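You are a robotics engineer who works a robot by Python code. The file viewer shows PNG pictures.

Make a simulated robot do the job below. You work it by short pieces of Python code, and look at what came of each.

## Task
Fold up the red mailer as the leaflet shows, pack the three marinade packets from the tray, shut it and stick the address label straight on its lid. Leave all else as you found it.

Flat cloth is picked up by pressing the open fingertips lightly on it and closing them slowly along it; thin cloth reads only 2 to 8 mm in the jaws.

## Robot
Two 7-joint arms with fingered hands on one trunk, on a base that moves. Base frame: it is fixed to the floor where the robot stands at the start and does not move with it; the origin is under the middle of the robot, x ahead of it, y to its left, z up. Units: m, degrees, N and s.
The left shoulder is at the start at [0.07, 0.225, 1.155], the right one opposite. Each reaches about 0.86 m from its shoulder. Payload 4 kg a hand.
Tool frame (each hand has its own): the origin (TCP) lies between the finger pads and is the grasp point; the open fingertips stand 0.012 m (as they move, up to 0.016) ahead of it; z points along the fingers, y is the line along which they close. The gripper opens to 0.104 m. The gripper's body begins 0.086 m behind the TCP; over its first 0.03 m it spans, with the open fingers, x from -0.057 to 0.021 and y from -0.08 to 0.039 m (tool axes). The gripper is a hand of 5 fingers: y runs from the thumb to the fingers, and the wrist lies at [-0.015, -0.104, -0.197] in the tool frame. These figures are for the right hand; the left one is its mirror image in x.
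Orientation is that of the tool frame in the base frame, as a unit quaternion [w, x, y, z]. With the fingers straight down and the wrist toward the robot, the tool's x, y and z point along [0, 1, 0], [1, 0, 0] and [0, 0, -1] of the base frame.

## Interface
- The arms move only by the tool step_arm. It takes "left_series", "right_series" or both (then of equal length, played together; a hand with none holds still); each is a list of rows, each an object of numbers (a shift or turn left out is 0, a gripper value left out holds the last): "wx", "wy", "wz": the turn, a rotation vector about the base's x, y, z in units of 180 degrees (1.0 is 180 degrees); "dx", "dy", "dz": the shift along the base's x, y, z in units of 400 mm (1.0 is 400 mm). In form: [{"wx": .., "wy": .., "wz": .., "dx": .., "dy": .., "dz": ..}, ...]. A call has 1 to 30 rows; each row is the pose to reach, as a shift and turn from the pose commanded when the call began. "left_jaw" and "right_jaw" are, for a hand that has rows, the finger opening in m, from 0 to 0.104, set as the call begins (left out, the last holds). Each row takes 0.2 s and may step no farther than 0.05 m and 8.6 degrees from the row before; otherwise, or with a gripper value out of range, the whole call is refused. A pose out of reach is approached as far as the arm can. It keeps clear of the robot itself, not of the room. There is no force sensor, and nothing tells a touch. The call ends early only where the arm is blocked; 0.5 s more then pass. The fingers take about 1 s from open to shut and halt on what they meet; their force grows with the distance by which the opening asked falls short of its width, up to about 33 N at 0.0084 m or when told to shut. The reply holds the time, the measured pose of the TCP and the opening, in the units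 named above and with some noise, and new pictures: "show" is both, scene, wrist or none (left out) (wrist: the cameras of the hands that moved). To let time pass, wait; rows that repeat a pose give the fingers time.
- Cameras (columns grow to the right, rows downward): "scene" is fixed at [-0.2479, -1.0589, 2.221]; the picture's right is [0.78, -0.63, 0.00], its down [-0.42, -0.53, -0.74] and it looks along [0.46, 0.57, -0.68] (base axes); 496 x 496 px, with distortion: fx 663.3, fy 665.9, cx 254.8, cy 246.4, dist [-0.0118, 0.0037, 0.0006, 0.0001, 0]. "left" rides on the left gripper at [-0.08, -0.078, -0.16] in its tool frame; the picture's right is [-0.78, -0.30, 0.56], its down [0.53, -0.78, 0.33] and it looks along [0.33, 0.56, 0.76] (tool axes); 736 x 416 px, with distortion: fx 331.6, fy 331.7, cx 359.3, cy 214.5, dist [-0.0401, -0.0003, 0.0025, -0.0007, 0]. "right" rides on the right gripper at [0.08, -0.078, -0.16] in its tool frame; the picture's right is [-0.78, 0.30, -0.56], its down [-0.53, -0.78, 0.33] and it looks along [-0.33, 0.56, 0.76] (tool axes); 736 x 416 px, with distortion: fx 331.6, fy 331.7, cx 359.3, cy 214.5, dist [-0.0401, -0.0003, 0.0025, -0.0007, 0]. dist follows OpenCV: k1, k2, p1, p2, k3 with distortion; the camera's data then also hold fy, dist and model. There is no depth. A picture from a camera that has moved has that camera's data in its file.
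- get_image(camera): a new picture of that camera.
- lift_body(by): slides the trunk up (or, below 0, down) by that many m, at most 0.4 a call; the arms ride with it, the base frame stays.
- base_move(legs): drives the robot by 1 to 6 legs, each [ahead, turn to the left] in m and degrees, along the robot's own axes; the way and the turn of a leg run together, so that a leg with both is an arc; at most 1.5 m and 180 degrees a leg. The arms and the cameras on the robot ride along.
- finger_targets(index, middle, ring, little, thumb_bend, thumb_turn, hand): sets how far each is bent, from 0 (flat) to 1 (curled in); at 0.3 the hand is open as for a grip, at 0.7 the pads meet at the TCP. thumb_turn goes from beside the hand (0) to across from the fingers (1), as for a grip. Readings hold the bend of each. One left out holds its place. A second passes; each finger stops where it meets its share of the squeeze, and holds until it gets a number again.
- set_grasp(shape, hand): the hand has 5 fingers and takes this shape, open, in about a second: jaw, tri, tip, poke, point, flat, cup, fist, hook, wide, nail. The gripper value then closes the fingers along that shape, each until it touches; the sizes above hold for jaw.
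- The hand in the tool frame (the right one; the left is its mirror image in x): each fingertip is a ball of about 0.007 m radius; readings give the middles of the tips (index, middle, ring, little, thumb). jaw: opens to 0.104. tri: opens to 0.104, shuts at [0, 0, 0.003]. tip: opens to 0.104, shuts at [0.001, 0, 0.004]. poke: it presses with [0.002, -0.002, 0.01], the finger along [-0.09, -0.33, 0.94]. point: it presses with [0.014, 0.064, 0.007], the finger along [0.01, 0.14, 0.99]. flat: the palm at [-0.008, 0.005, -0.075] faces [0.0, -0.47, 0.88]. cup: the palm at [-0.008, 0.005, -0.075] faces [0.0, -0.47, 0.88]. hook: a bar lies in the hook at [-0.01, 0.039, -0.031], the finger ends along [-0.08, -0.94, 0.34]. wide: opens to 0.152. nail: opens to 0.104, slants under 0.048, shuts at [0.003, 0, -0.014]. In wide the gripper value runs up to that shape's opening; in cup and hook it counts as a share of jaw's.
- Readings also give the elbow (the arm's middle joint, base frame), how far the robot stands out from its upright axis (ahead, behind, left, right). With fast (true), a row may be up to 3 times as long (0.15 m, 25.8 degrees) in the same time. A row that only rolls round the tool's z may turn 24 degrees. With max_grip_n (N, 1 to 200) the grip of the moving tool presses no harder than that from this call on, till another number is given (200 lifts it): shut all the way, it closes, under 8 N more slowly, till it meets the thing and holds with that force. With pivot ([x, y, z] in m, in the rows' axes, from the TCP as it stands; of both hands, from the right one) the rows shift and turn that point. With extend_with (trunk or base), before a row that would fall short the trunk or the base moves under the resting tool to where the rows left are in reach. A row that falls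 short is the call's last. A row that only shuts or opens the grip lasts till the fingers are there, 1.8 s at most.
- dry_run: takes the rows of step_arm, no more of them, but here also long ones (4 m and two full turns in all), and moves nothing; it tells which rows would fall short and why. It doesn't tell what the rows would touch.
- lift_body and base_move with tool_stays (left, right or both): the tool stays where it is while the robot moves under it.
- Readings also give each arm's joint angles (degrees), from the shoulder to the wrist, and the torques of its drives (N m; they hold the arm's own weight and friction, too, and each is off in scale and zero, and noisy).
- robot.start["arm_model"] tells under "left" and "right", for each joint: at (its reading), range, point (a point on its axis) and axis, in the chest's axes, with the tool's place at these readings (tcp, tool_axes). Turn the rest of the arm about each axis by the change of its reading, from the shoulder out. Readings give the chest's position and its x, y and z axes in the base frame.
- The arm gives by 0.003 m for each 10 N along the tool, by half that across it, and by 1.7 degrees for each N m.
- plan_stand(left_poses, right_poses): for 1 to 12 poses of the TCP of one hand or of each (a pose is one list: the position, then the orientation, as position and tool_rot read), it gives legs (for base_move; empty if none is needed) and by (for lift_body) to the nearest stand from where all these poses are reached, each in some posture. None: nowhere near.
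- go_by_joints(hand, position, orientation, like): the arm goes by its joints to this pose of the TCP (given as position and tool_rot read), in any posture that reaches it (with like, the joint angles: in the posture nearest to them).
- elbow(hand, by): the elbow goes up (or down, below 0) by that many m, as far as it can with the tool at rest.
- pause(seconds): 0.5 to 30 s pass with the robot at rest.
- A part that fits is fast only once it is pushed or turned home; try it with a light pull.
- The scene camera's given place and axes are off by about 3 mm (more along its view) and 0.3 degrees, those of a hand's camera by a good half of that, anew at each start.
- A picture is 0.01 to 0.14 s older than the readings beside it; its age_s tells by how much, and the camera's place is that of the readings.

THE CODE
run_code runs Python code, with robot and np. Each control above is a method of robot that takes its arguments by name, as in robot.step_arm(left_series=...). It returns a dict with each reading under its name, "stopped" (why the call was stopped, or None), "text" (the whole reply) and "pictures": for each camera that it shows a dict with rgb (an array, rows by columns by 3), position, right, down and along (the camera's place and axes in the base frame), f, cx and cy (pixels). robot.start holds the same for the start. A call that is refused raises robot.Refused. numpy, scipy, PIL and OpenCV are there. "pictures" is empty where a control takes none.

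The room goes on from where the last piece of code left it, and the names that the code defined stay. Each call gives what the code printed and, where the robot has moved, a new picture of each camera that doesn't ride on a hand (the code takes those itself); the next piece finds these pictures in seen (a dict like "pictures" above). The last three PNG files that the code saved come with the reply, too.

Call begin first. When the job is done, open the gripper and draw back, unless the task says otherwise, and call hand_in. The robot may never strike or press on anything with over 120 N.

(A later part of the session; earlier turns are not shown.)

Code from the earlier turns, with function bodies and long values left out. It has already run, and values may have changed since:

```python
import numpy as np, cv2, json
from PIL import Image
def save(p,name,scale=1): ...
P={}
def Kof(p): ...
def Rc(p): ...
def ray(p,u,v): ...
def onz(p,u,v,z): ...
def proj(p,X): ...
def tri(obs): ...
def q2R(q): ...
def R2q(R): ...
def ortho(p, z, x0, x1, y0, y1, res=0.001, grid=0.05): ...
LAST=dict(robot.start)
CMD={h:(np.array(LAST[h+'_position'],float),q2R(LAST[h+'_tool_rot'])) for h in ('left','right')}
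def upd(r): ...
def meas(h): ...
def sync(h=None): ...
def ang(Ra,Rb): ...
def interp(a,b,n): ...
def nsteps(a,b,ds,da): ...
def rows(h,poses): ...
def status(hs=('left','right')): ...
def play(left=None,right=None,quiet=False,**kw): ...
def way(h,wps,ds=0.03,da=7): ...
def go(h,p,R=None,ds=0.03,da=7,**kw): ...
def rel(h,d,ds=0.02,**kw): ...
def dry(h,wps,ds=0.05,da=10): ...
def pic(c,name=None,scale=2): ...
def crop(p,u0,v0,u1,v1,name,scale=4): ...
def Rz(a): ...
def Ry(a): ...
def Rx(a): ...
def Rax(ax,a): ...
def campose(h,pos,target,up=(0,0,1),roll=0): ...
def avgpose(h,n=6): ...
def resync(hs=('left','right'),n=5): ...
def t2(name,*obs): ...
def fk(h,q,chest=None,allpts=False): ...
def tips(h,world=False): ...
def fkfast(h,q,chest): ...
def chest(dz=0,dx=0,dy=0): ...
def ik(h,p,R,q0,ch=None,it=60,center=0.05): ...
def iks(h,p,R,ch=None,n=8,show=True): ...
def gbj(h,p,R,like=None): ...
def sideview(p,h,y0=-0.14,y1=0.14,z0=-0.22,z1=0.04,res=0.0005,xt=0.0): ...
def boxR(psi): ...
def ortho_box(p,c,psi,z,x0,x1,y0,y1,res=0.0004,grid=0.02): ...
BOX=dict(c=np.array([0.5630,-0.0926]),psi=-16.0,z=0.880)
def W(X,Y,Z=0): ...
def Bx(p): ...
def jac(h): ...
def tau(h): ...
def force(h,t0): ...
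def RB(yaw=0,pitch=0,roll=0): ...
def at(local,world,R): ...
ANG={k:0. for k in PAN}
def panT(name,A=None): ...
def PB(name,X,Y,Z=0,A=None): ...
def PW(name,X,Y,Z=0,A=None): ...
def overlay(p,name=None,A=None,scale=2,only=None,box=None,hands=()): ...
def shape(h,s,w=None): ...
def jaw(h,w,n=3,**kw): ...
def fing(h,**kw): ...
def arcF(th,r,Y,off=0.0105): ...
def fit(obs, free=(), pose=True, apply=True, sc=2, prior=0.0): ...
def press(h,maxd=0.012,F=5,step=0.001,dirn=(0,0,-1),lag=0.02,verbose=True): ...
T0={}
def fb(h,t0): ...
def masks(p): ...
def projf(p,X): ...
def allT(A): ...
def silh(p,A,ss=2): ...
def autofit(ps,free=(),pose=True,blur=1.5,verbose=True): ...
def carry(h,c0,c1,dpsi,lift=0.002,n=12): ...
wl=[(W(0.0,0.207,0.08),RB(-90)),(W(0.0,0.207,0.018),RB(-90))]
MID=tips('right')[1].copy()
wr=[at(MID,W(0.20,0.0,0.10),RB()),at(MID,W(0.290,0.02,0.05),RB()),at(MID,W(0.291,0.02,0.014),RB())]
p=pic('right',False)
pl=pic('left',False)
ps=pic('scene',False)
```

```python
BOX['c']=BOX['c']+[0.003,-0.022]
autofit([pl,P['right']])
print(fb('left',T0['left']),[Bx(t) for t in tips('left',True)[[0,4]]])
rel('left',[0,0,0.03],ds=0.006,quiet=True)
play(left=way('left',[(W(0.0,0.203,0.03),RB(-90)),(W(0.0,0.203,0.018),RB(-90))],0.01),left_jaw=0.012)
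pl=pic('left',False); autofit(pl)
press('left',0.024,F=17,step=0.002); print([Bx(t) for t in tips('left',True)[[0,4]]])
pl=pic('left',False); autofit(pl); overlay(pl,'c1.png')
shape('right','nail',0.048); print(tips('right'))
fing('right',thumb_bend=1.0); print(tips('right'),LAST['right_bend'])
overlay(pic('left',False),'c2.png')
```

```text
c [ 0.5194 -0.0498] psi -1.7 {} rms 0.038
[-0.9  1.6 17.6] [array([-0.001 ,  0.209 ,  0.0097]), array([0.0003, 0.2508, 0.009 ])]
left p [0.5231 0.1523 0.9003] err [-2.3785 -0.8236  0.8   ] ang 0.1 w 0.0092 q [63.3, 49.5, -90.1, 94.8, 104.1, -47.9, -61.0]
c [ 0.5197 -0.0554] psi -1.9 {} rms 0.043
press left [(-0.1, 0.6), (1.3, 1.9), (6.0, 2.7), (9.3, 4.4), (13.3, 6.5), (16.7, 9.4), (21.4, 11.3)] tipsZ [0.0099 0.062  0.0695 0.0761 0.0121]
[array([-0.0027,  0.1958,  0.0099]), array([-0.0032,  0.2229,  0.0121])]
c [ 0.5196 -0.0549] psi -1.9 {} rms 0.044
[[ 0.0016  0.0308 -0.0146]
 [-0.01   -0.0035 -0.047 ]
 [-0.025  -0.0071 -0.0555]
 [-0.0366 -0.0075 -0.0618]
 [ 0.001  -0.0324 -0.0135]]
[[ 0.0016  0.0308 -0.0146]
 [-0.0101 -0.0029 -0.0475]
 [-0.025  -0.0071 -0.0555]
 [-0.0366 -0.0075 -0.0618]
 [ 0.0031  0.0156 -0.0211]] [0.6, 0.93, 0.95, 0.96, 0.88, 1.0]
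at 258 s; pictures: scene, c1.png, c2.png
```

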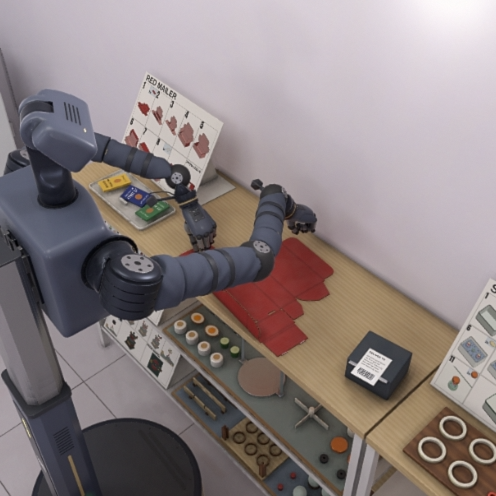

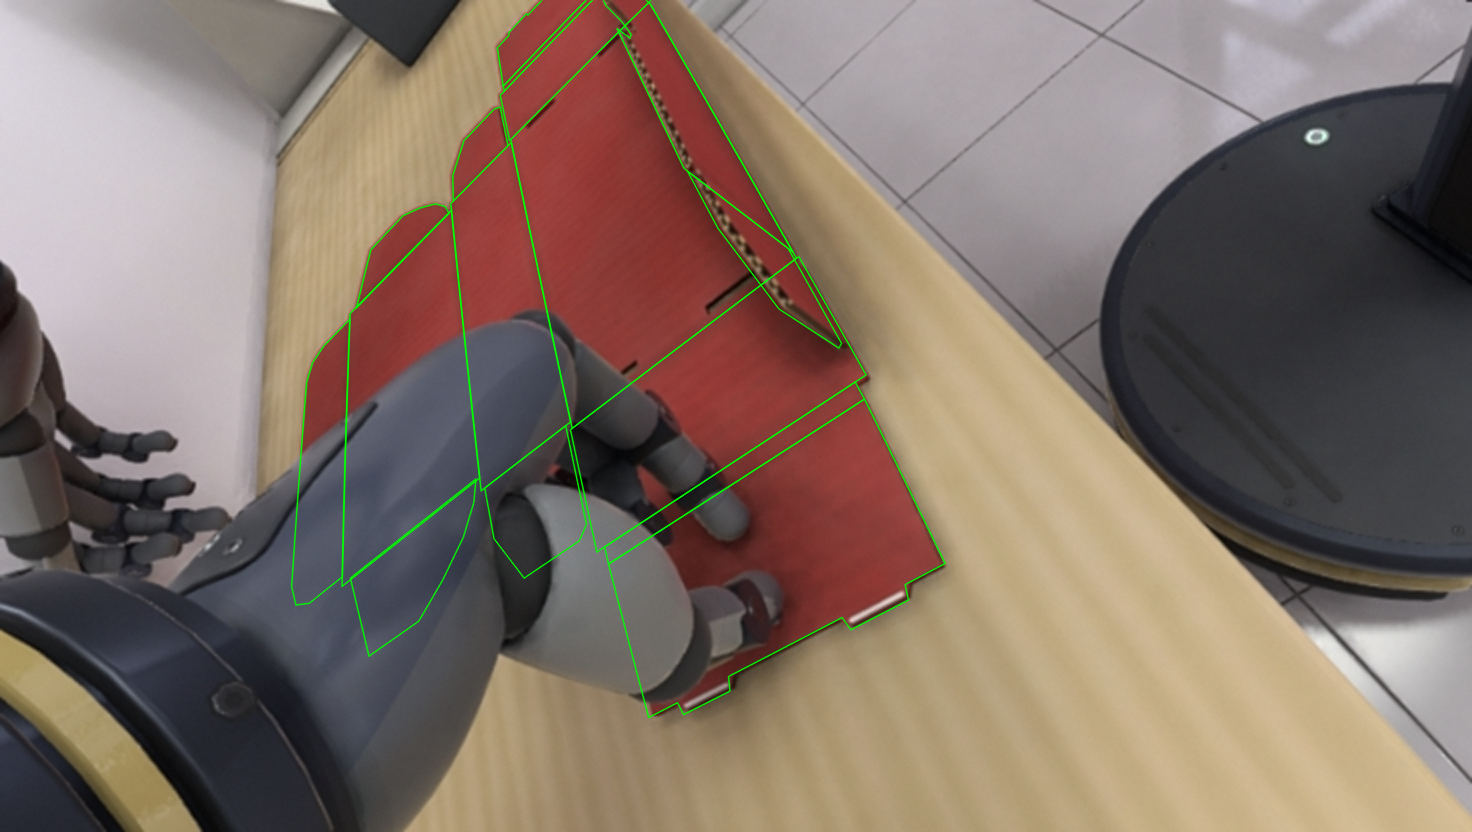

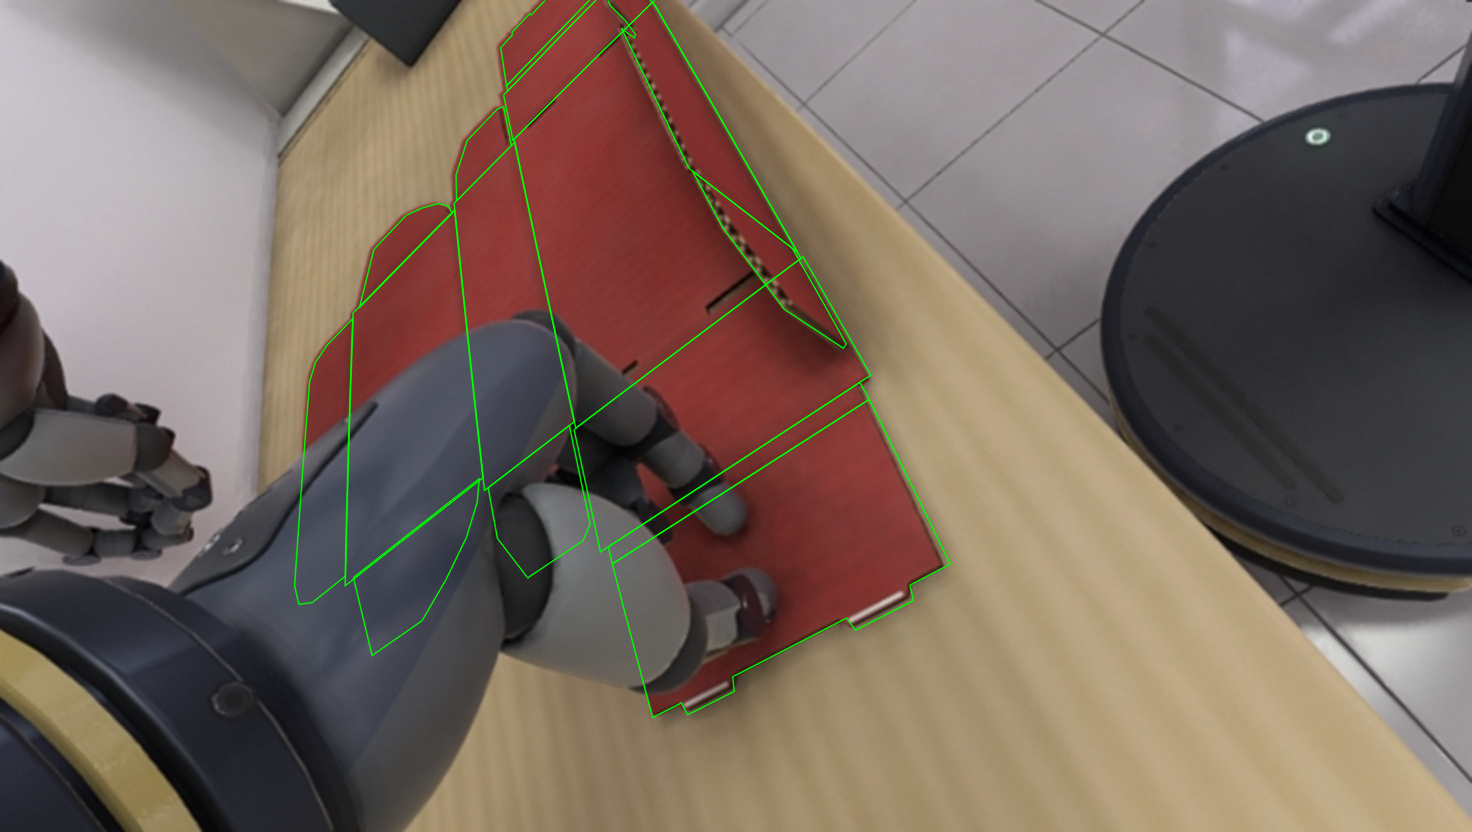

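```python
shape('right','hook'); print(LAST['right_grip_width'],tips('right')[:3],LAST['right_bend'])
for w in (0.06,0.045,0.035):
    jaw('right',w,max_grip_n=200); print(w,LAST['right_grip_width'],tips('right')[:3].tolist(),LAST['right_bend'])
pr=pic('right',False); keep=dict(BOX); autofit(pr); overlay(pr,'c1.png',hands=['right']); BOX.update(keep)
crop(pic('left',False),0,100,200,330,'c2.png',4)
```

```text
0.0401 [[ 0.008   0.0336 -0.0164]
 [-0.0095  0.0381 -0.0103]
 [-0.0286  0.0357 -0.0127]] [0.58, 0.51, 0.54, 0.62, 0.75, 0.17]
0.06 0.0232 [[0.008, 0.0133, -0.0298], [-0.011, 0.0152, -0.0254], [-0.027, 0.0117, -0.0297]] [0.79, 0.76, 0.77, 0.8, 0.74, 0.13]
0.045 0.0173 [[0.0083, 0.0105, -0.0358], [-0.0102, 0.0107, -0.0327], [-0.0287, 0.0066, -0.0368]] [0.83, 0.81, 0.81, 0.84, 0.76, 0.13]
0.035 0.0137 [[0.0074, 0.0073, -0.0397], [-0.0099, 0.0086, -0.0353], [-0.0268, 0.005, -0.0397]] [0.86, 0.83, 0.84, 0.86, 0.78, 0.13]
c [ 0.5185 -0.0512] psi -2.3 {} rms 0.012
at 263 s; pictures: scene, c1.png, c2.png
```

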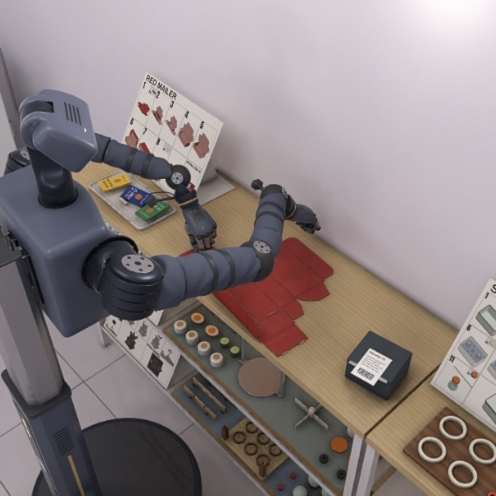

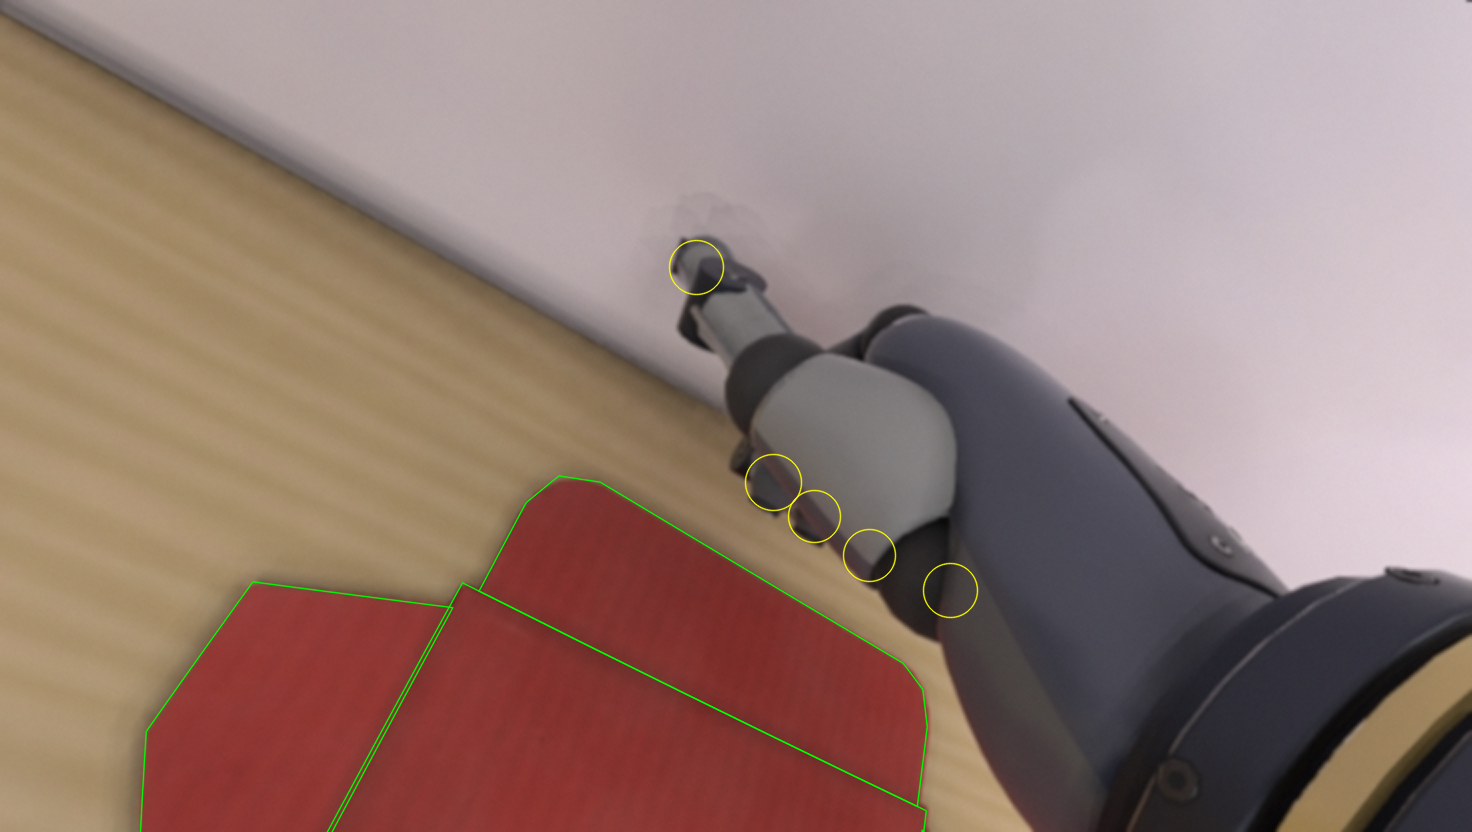

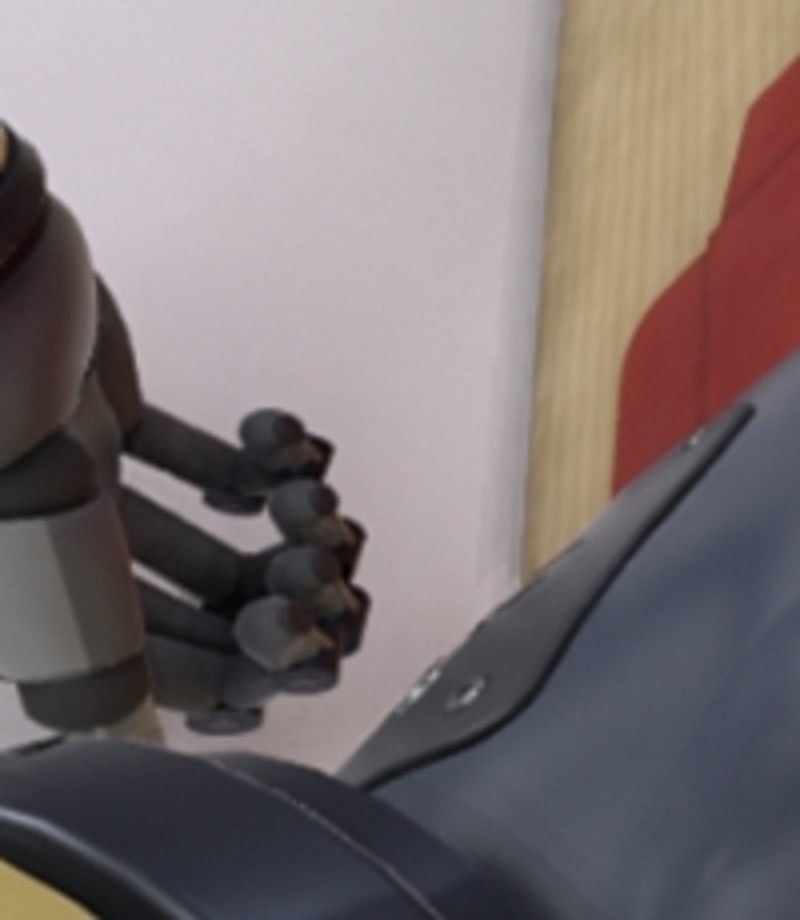

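```python
BOX.update(c=np.array([0.519,-0.053]),psi=-2.1)
shape('right','hook'); MID=tips('right')[1].copy(); print(tips('right')[:3])
play(right=way('right',[at(MID,W(0.289,0.02,0.04),RB()),at(MID,W(0.289,0.02,0.012),RB())],0.015))
press('right',0.014,F=3,step=0.001); t0=T0['right']; print([Bx(t) for t in tips('right',True)[:3]])
for k in range(6):
    rel('right',Rz(BOX['psi'])@[-0.002,0,0],quiet=True); print(fb('right',t0),np.round(Bx(tips('right',True)[1]),4))
pr=pic('right',False); a=overlay(pr,None,scale=3,box=(200,120,560,400),hands=['right'])
for k in range(5):
    rel('right',Rz(BOX['psi'])@[-0.0005,0,0.004],quiet=True); print(fb('right',t0),np.round(Bx(tips('right',True)[1]),4))
pr=pic('right',False); b=overlay(pr,None,scale=3,box=(200,120,560,400),hands=['right'])
Image.fromarray(a).save('c1.png');Image.fromarray(b).save('c2.png')
```

```text
[[ 0.0075  0.0336 -0.0167]
 [-0.0112  0.0375 -0.0108]
 [-0.0285  0.0319 -0.0159]]
right p [ 0.7717 -0.0312  0.8837] err [ 0.2256 -0.1632  1.    ] ang 0.0 w 0.0399 q [63.5, 3.1, -80.0, 42.9, 34.4, -51.8, 57.0]
press right [(0.1, 1.0), (0.5, -1.0), (1.5, 0.0), (1.5, 0.7), (1.9, -0.4), (0.1, 0.9), (0.3, 0.7), (3.3, 3.4)] tipsZ [0.0128 0.0075 0.0111 0.0273 0.0389]
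[array([0.2838, 0.0395, 0.0128]), array([0.2863, 0.021 , 0.0075]), array([0.281 , 0.0039, 0.0111])]
[ 1.1 -0.9  3.1] [0.2845 0.0208 0.0048]
[1.8 0.2 4.1] [0.2856 0.0216 0.0067]
[-0.8 -1.6  6.5] [0.2828 0.0213 0.0064]
[ 1.8 -0.1  3.7] [0.2792 0.0219 0.0046]
[-0.6 -0.9  4.2] [0.279  0.0207 0.0048]
[2.9 0.1 2.8] [0.277  0.0216 0.0055]
[-0.4 -1.5  1.2] [0.2755 0.0195 0.0074]
[ 1.4 -2.1  1.1] [0.2763 0.021  0.0113]
[ 3.8 -1.2 -1.2] [0.2762 0.0193 0.0154]
[ 3.8 -1.5 -0.9] [0.2748 0.0187 0.02  ]
[ 3.1 -1.7 -0. ] [0.274  0.0189 0.023 ]
at 278 s; pictures: scene, c1.png, c2.png
```

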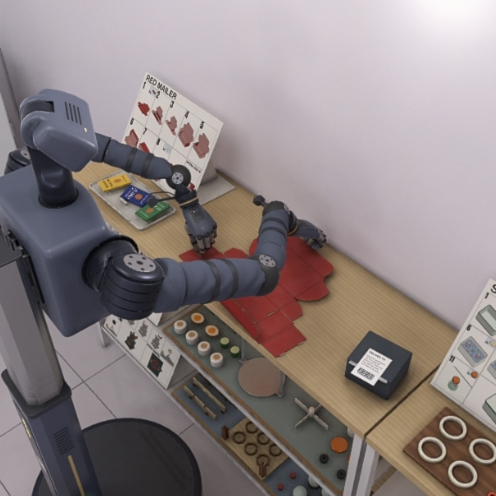

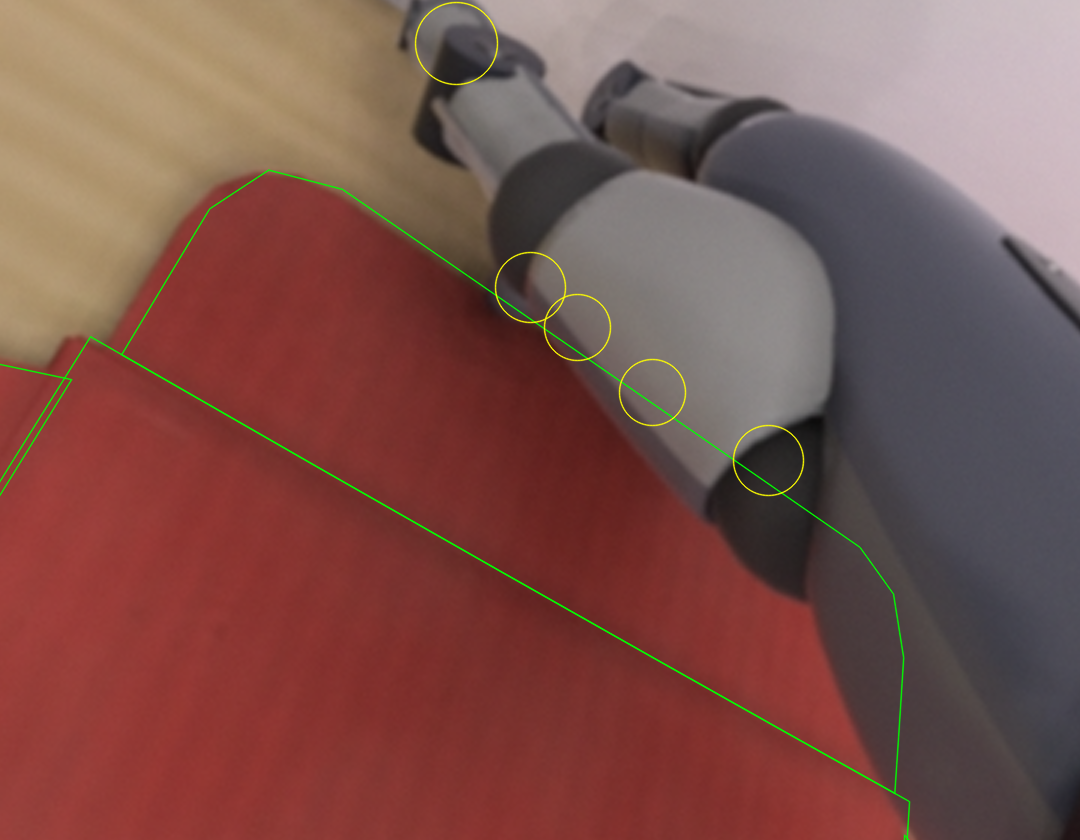

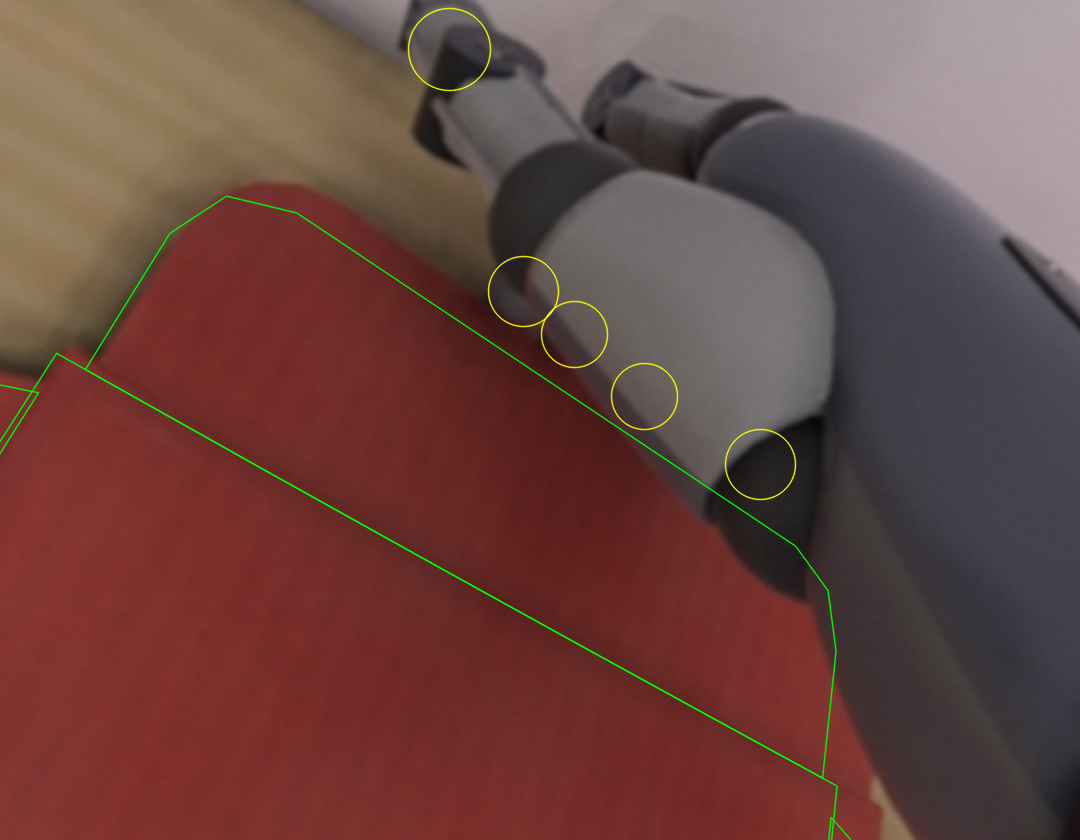

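```python
def edgeP(b,l,t,Y=0.02,X=0.276,Z=0): return PB('tuck',X,Y,Z,{'B':b,'lid':l,'tuck':t})
print(Bx(CMD['right'][0]+CMD['right'][1]@MID))
seq=[]
for b in (4,6,8,11,14,17,20,23,26,30):
    e=edgeP(b,0.85*b,0.3*b); a=np.radians(2.15*b)
    o=np.array([-0.002,0,0.008])+np.array([0.003*np.sin(a),0,-0.003*np.sin(a)])
    seq.append(at(MID,W(*(e+o)),RB())); print(b,e+o)
play(right=way('right',seq,0.008)); print(fb('right',t0),fb('left',T0['left']))
ANG.update(B=30,lid=25,tuck=9)
pr=pic('right',False); overlay(pr,'c1.png',hands=['right']); ps=pic('scene',False); overlay(ps,'c2.png',scale=4,box=(150,150,400,400)); overlay(pic('left',False),'c3.png')
```

```text
[0.2745 0.02   0.023 ]
4 [0.2728 0.02   0.0334]
6 [0.271 0.02  0.046]
8 [0.2684 0.02   0.0584]
11 [0.263  0.02   0.0767]
14 [0.2558 0.02   0.0943]
17 [0.247  0.02   0.1111]
20 [0.2366 0.02   0.1269]
23 [0.2247 0.02   0.1417]
26 [0.2115 0.02   0.1552]
30 [0.192  0.02   0.1712]
right p [ 0.673  -0.0285  1.0435] err [-1.5198 -1.0183  1.6207] ang 0.2 w 0.0397 q [71.7, 19.7, -77.4, 89.8, 38.0, -82.8, 70.0]
[-2.3  0.3  1.4] [-0.2  1.4 21.1]
at 285 s; pictures: scene, c1.png, c2.png, c3.png
```

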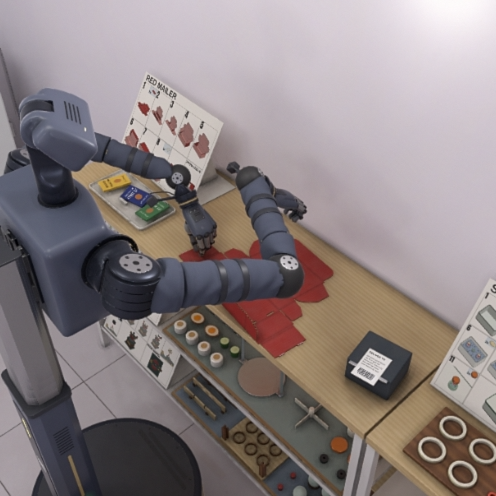

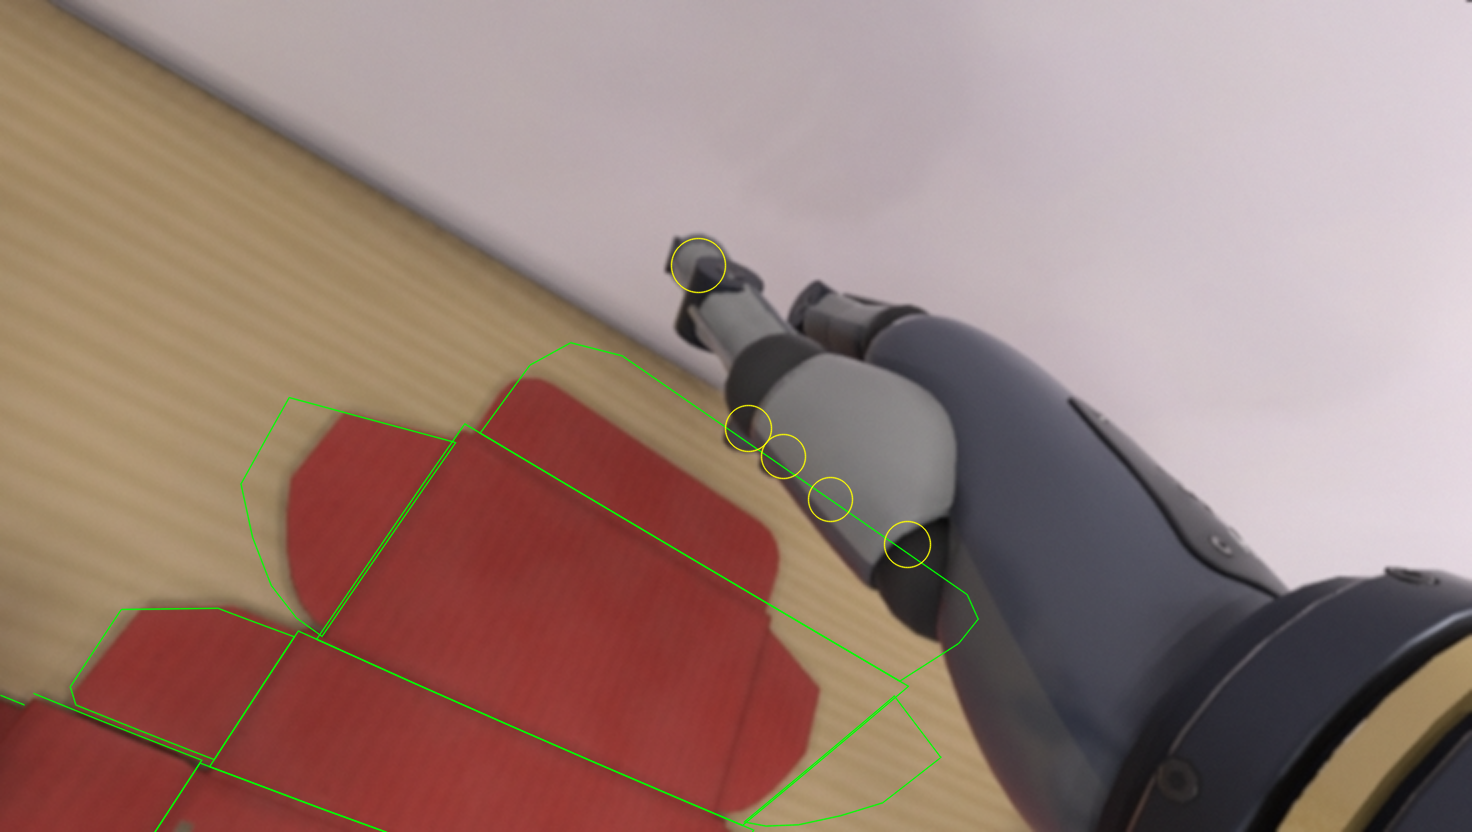

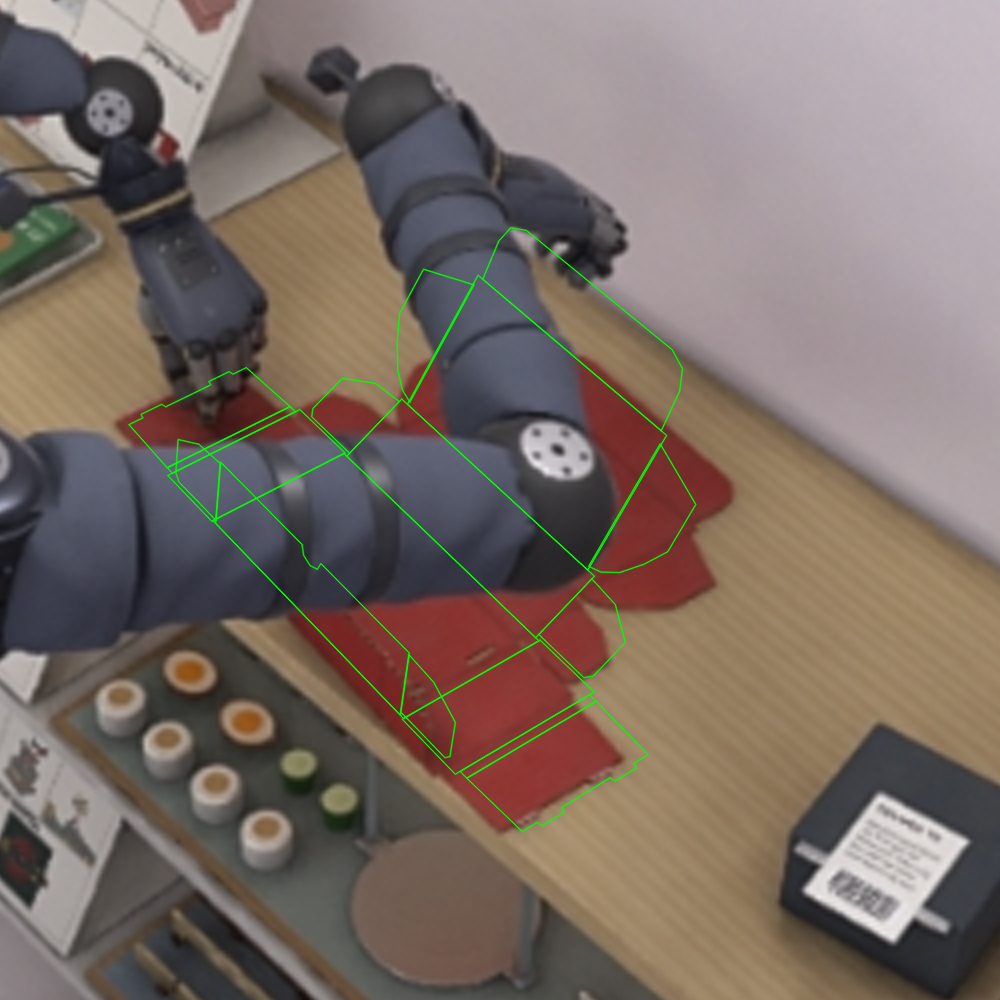

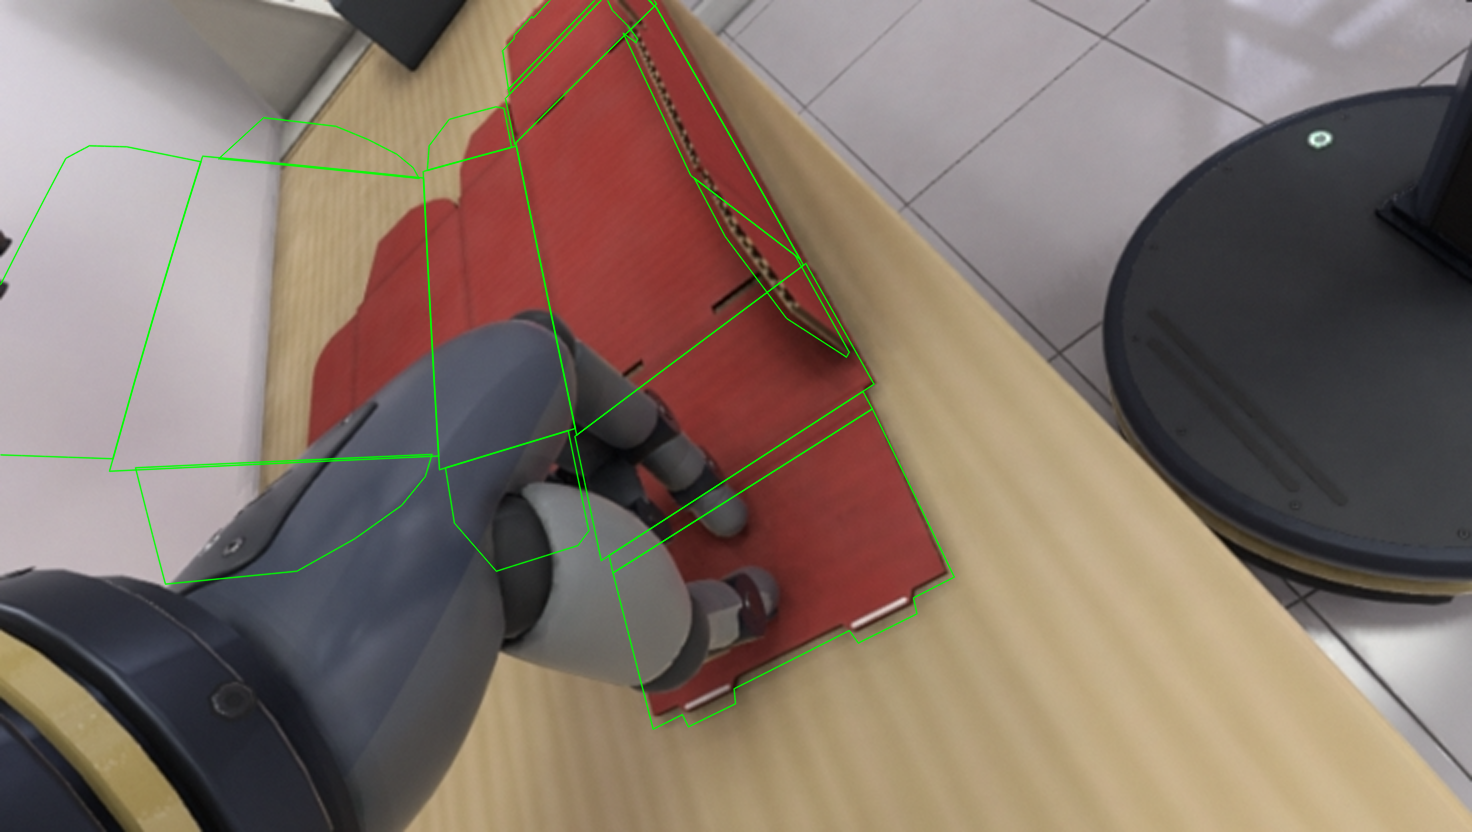

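```python
ANG.update(B=0,lid=0,tuck=0)
rel('left',[0,0,0.03],ds=0.008,quiet=True); rel('left',[0,0,0.07],quiet=True)
autofit([pic('left',False),pic('right',False)])
go('right',*at(MID,W(0.25,-0.04,0.13),RB(10)),quiet=True)
shape('left','tri',0.05)
g=PW('F',-0.057-0.038,0.055,-0.001); Rg=RB(0,-5)
w=[(W(-0.03,0.15,0.13),RB(-45)),(g+[0,0,0.08],Rg),(g,Rg)]; print(dry('left',w))
play(left=way('left',w,0.02))
jaw('left',0.0,n=2,max_grip_n=20)
rel('left',[0,0,-0.003],quiet=True)
def turn_about(h,pt,axis,deg,n):
    p0,R0=CMD[h]; return [(pt+Rax(axis,deg*k/n)@(p0-pt),Rax(axis,deg*k/n)@R0) for k in range(1,n+1)]
TILT0=CMD['left']; PIV=W(-0.058,0,-0.002); AXY=Rz(BOX['psi'])@[0,1,0.]
play(left=turn_about('left',PIV,AXY,-18,8))
overlay(pic('left',False),'c1.png'); overlay(pic('right',False),'c2.png')
```

```text
c [ 0.5166 -0.0535] psi -2.8 {} rms 0.042
every row is in reach
left fingertips at the last pose, as now bent (base frame): [[0.496, -0.007, 0.913], [0.497, 0.011, 0.913], [0.464, 0.028, 0.975], [0.464, 0.04, 0.982], [0.432, 0.005, 0.919]]
left p [0.4664 0.0045 0.9186] err [-0.0277  0.5507 -0.6963] ang 0.2 w 0.0492 q [57.2, 22.4, -93.3, 117.0, 23.7, -91.4, 92.1]
left p [0.4543 0.0046 0.9171] err [-0.5233  0.0883  1.0427] ang 0.3 w 0.0 q [54.5, 21.0, -104.9, 122.0, -1.5, -98.6, 101.8]
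at 301 s; pictures: scene, c1.png, c2.png
```

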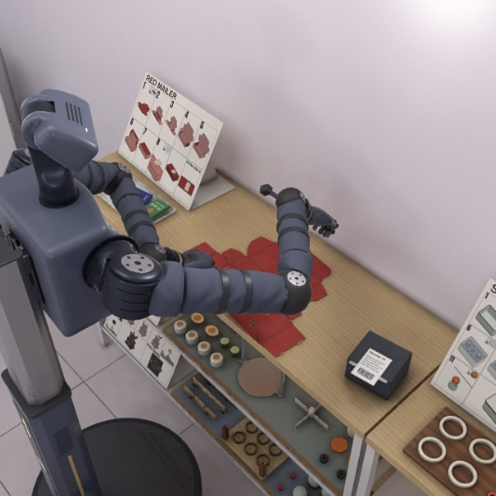

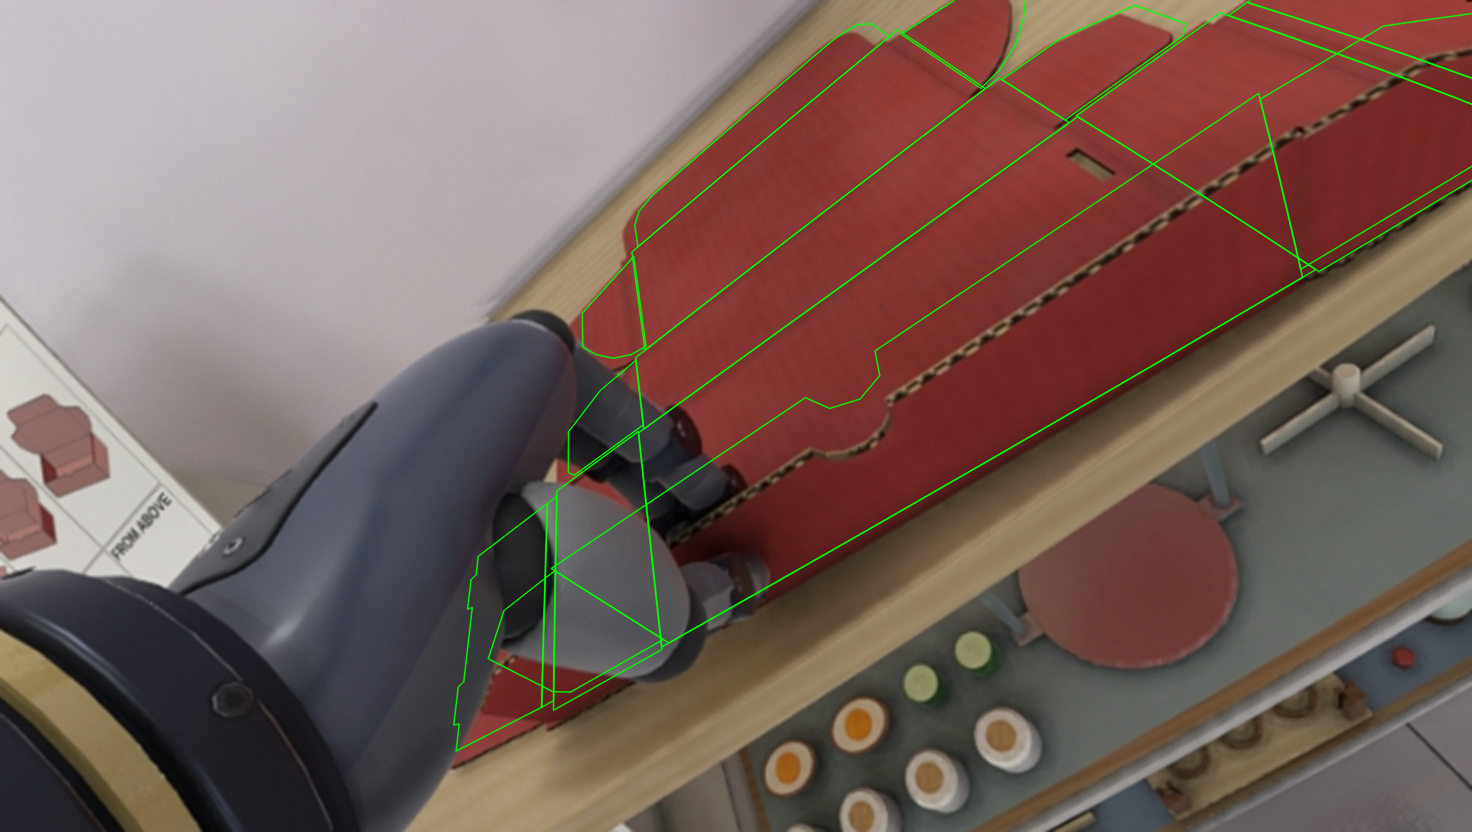

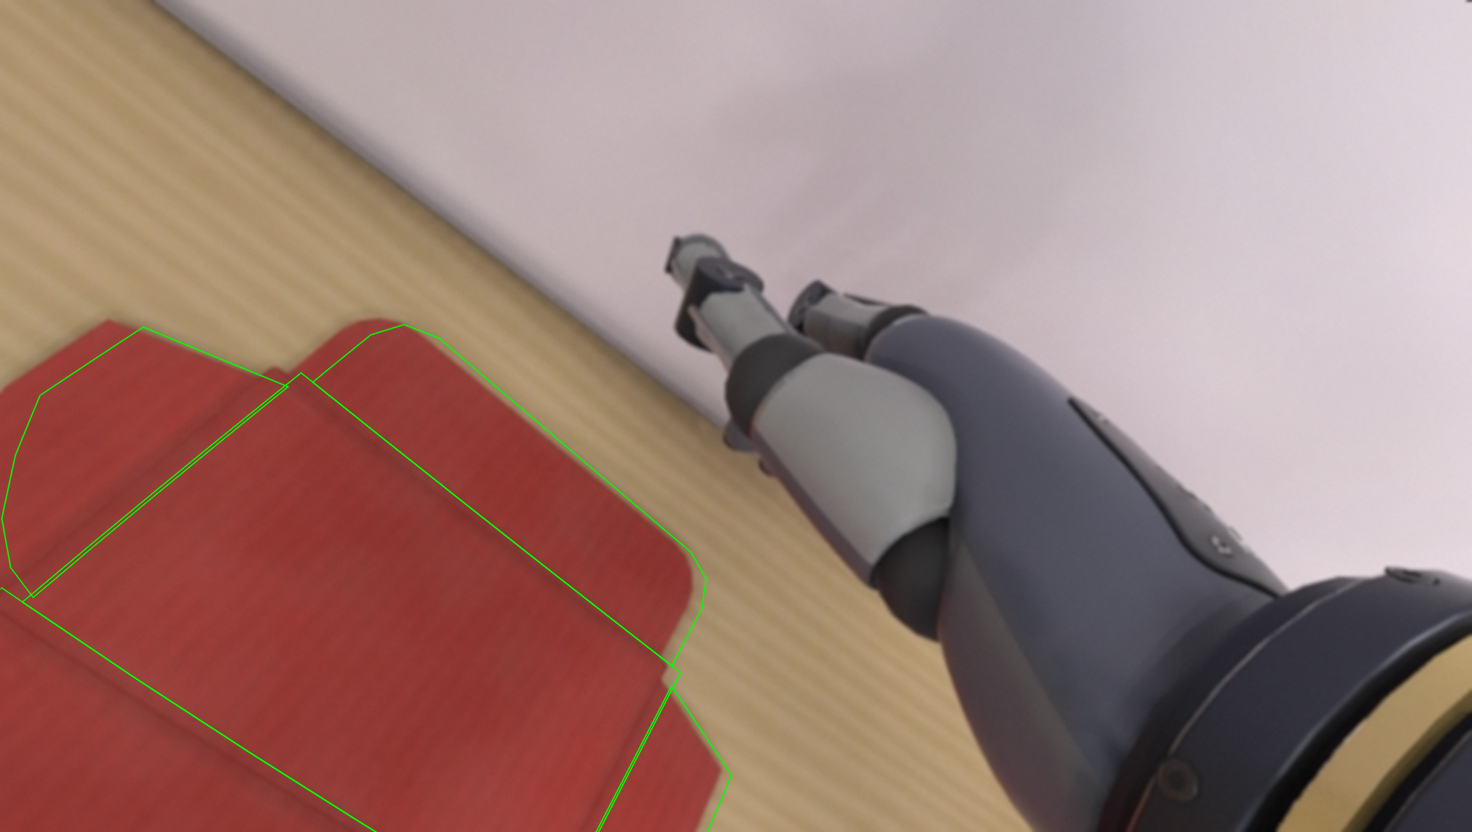

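```python
p0,R0=CMD['left']
seq=[(p,R0) for p,R in turn_about('left',PIV,AXY,-13,6)]
play(left=seq)
overlay(pic('left',False),'c1.png',{'F':68}); overlay(pic('right',False),'c2.png')
```

```text
left p [0.4459 0.0043 0.9172] err [-0.8773 -0.6016  3.5561] ang 0.3 w 0.0 q [53.7, 20.7, -105.3, 122.7, -2.6, -99.6, 102.1]
at 302 s; pictures: scene, c1.png, c2.png
```

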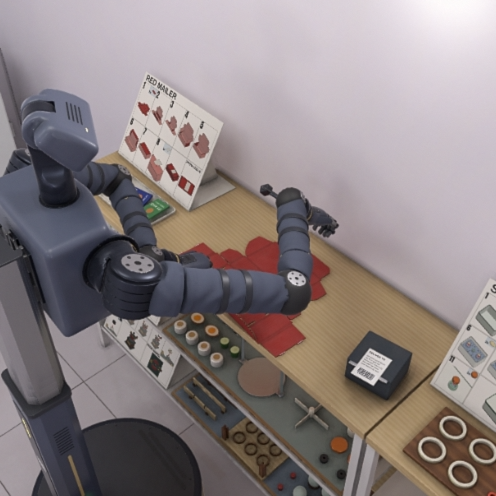

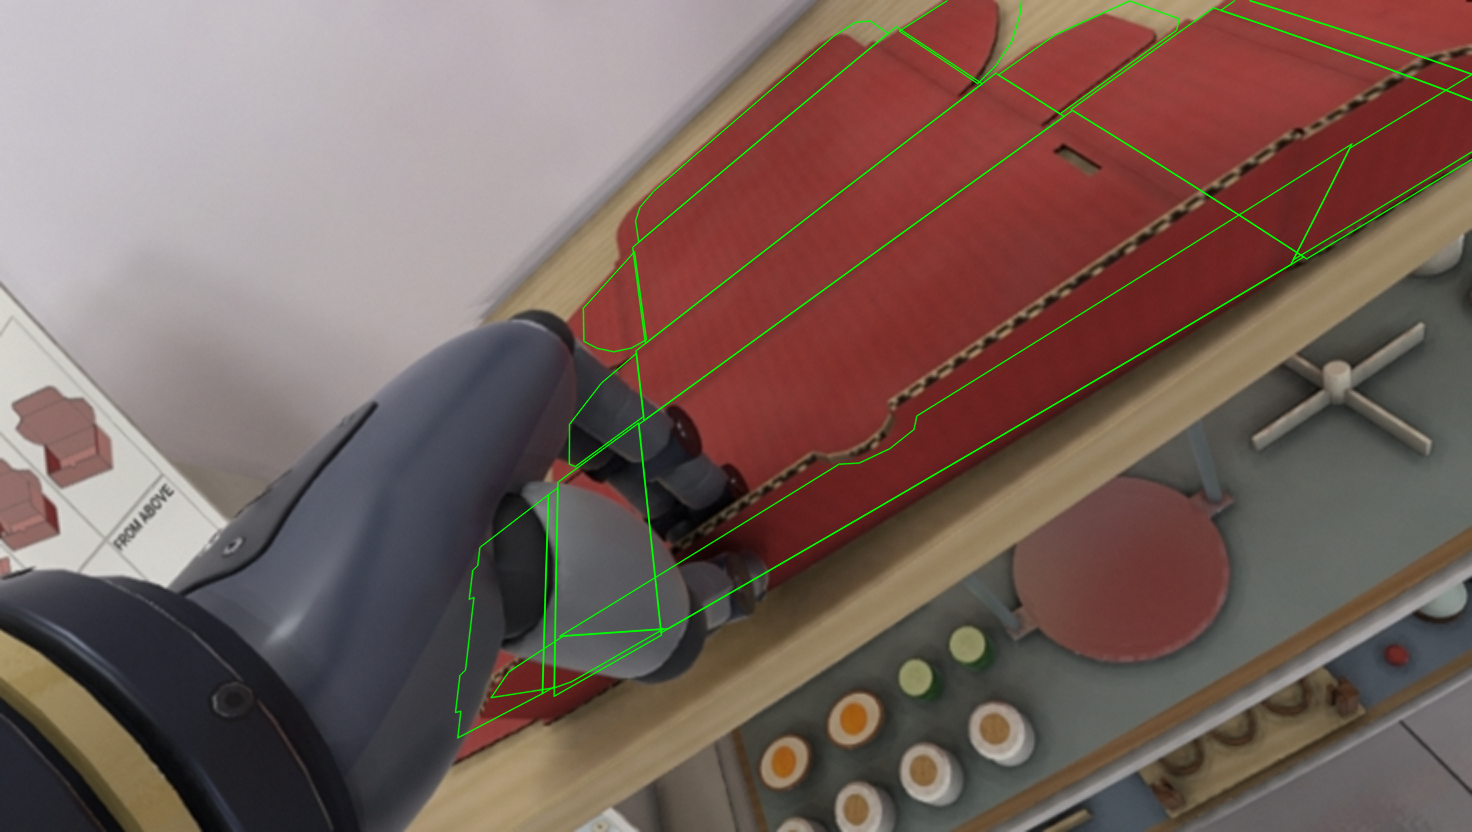

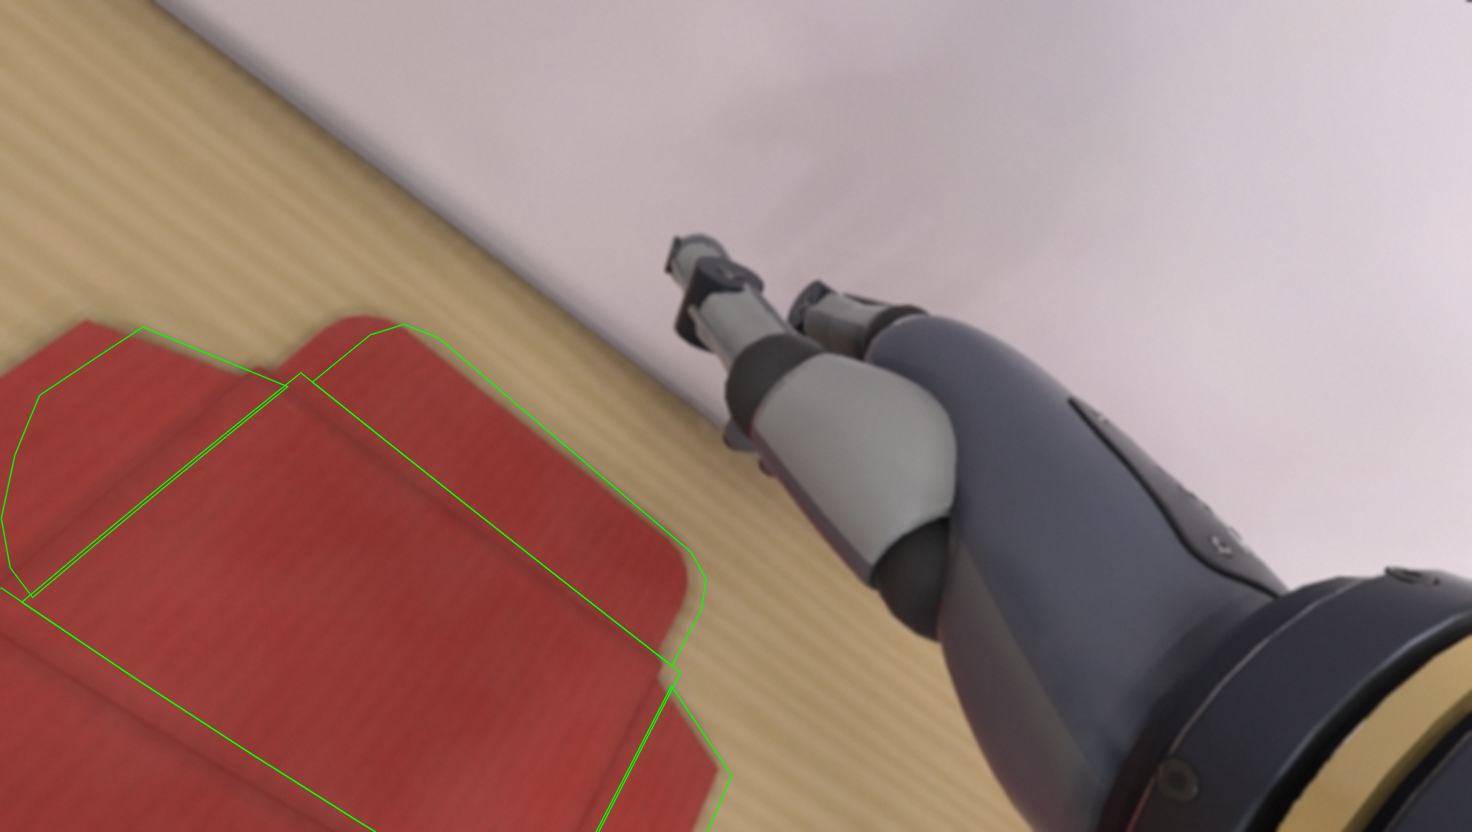

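```python
PIV2=W(-0.065,0,-0.001)
p0,R0=CMD['left']; CMD_save=(p0.copy(),R0.copy())
seq=[(p+[0,0,0.004*min(1,(k+1)/3)],R) for k,(p,R) in enumerate(turn_about('left',PIV2,AXY,-20,8))]
print(dry('left',seq))
play(left=seq)
overlay(pic('left',False),'c1.png',{'F':68}); overlay(pic('right',False),'c2.png')
```

```text
every row is in reach
left fingertips at the last pose, as now bent (base frame): [[0.441, -0.001, 0.913], [0.441, 0.016, 0.912], [0.396, 0.033, 0.967], [0.393, 0.044, 0.969], [0.43, 0.006, 0.908]]
left p [0.4337 0.0048 0.9154] err [-2.2137 -0.6281  2.3607] ang 0.3 w 0.0 q [46.1, 18.4, -115.1, 118.8, -32.0, -107.4, 104.9]
at 304 s; pictures: scene, c1.png, c2.png
```

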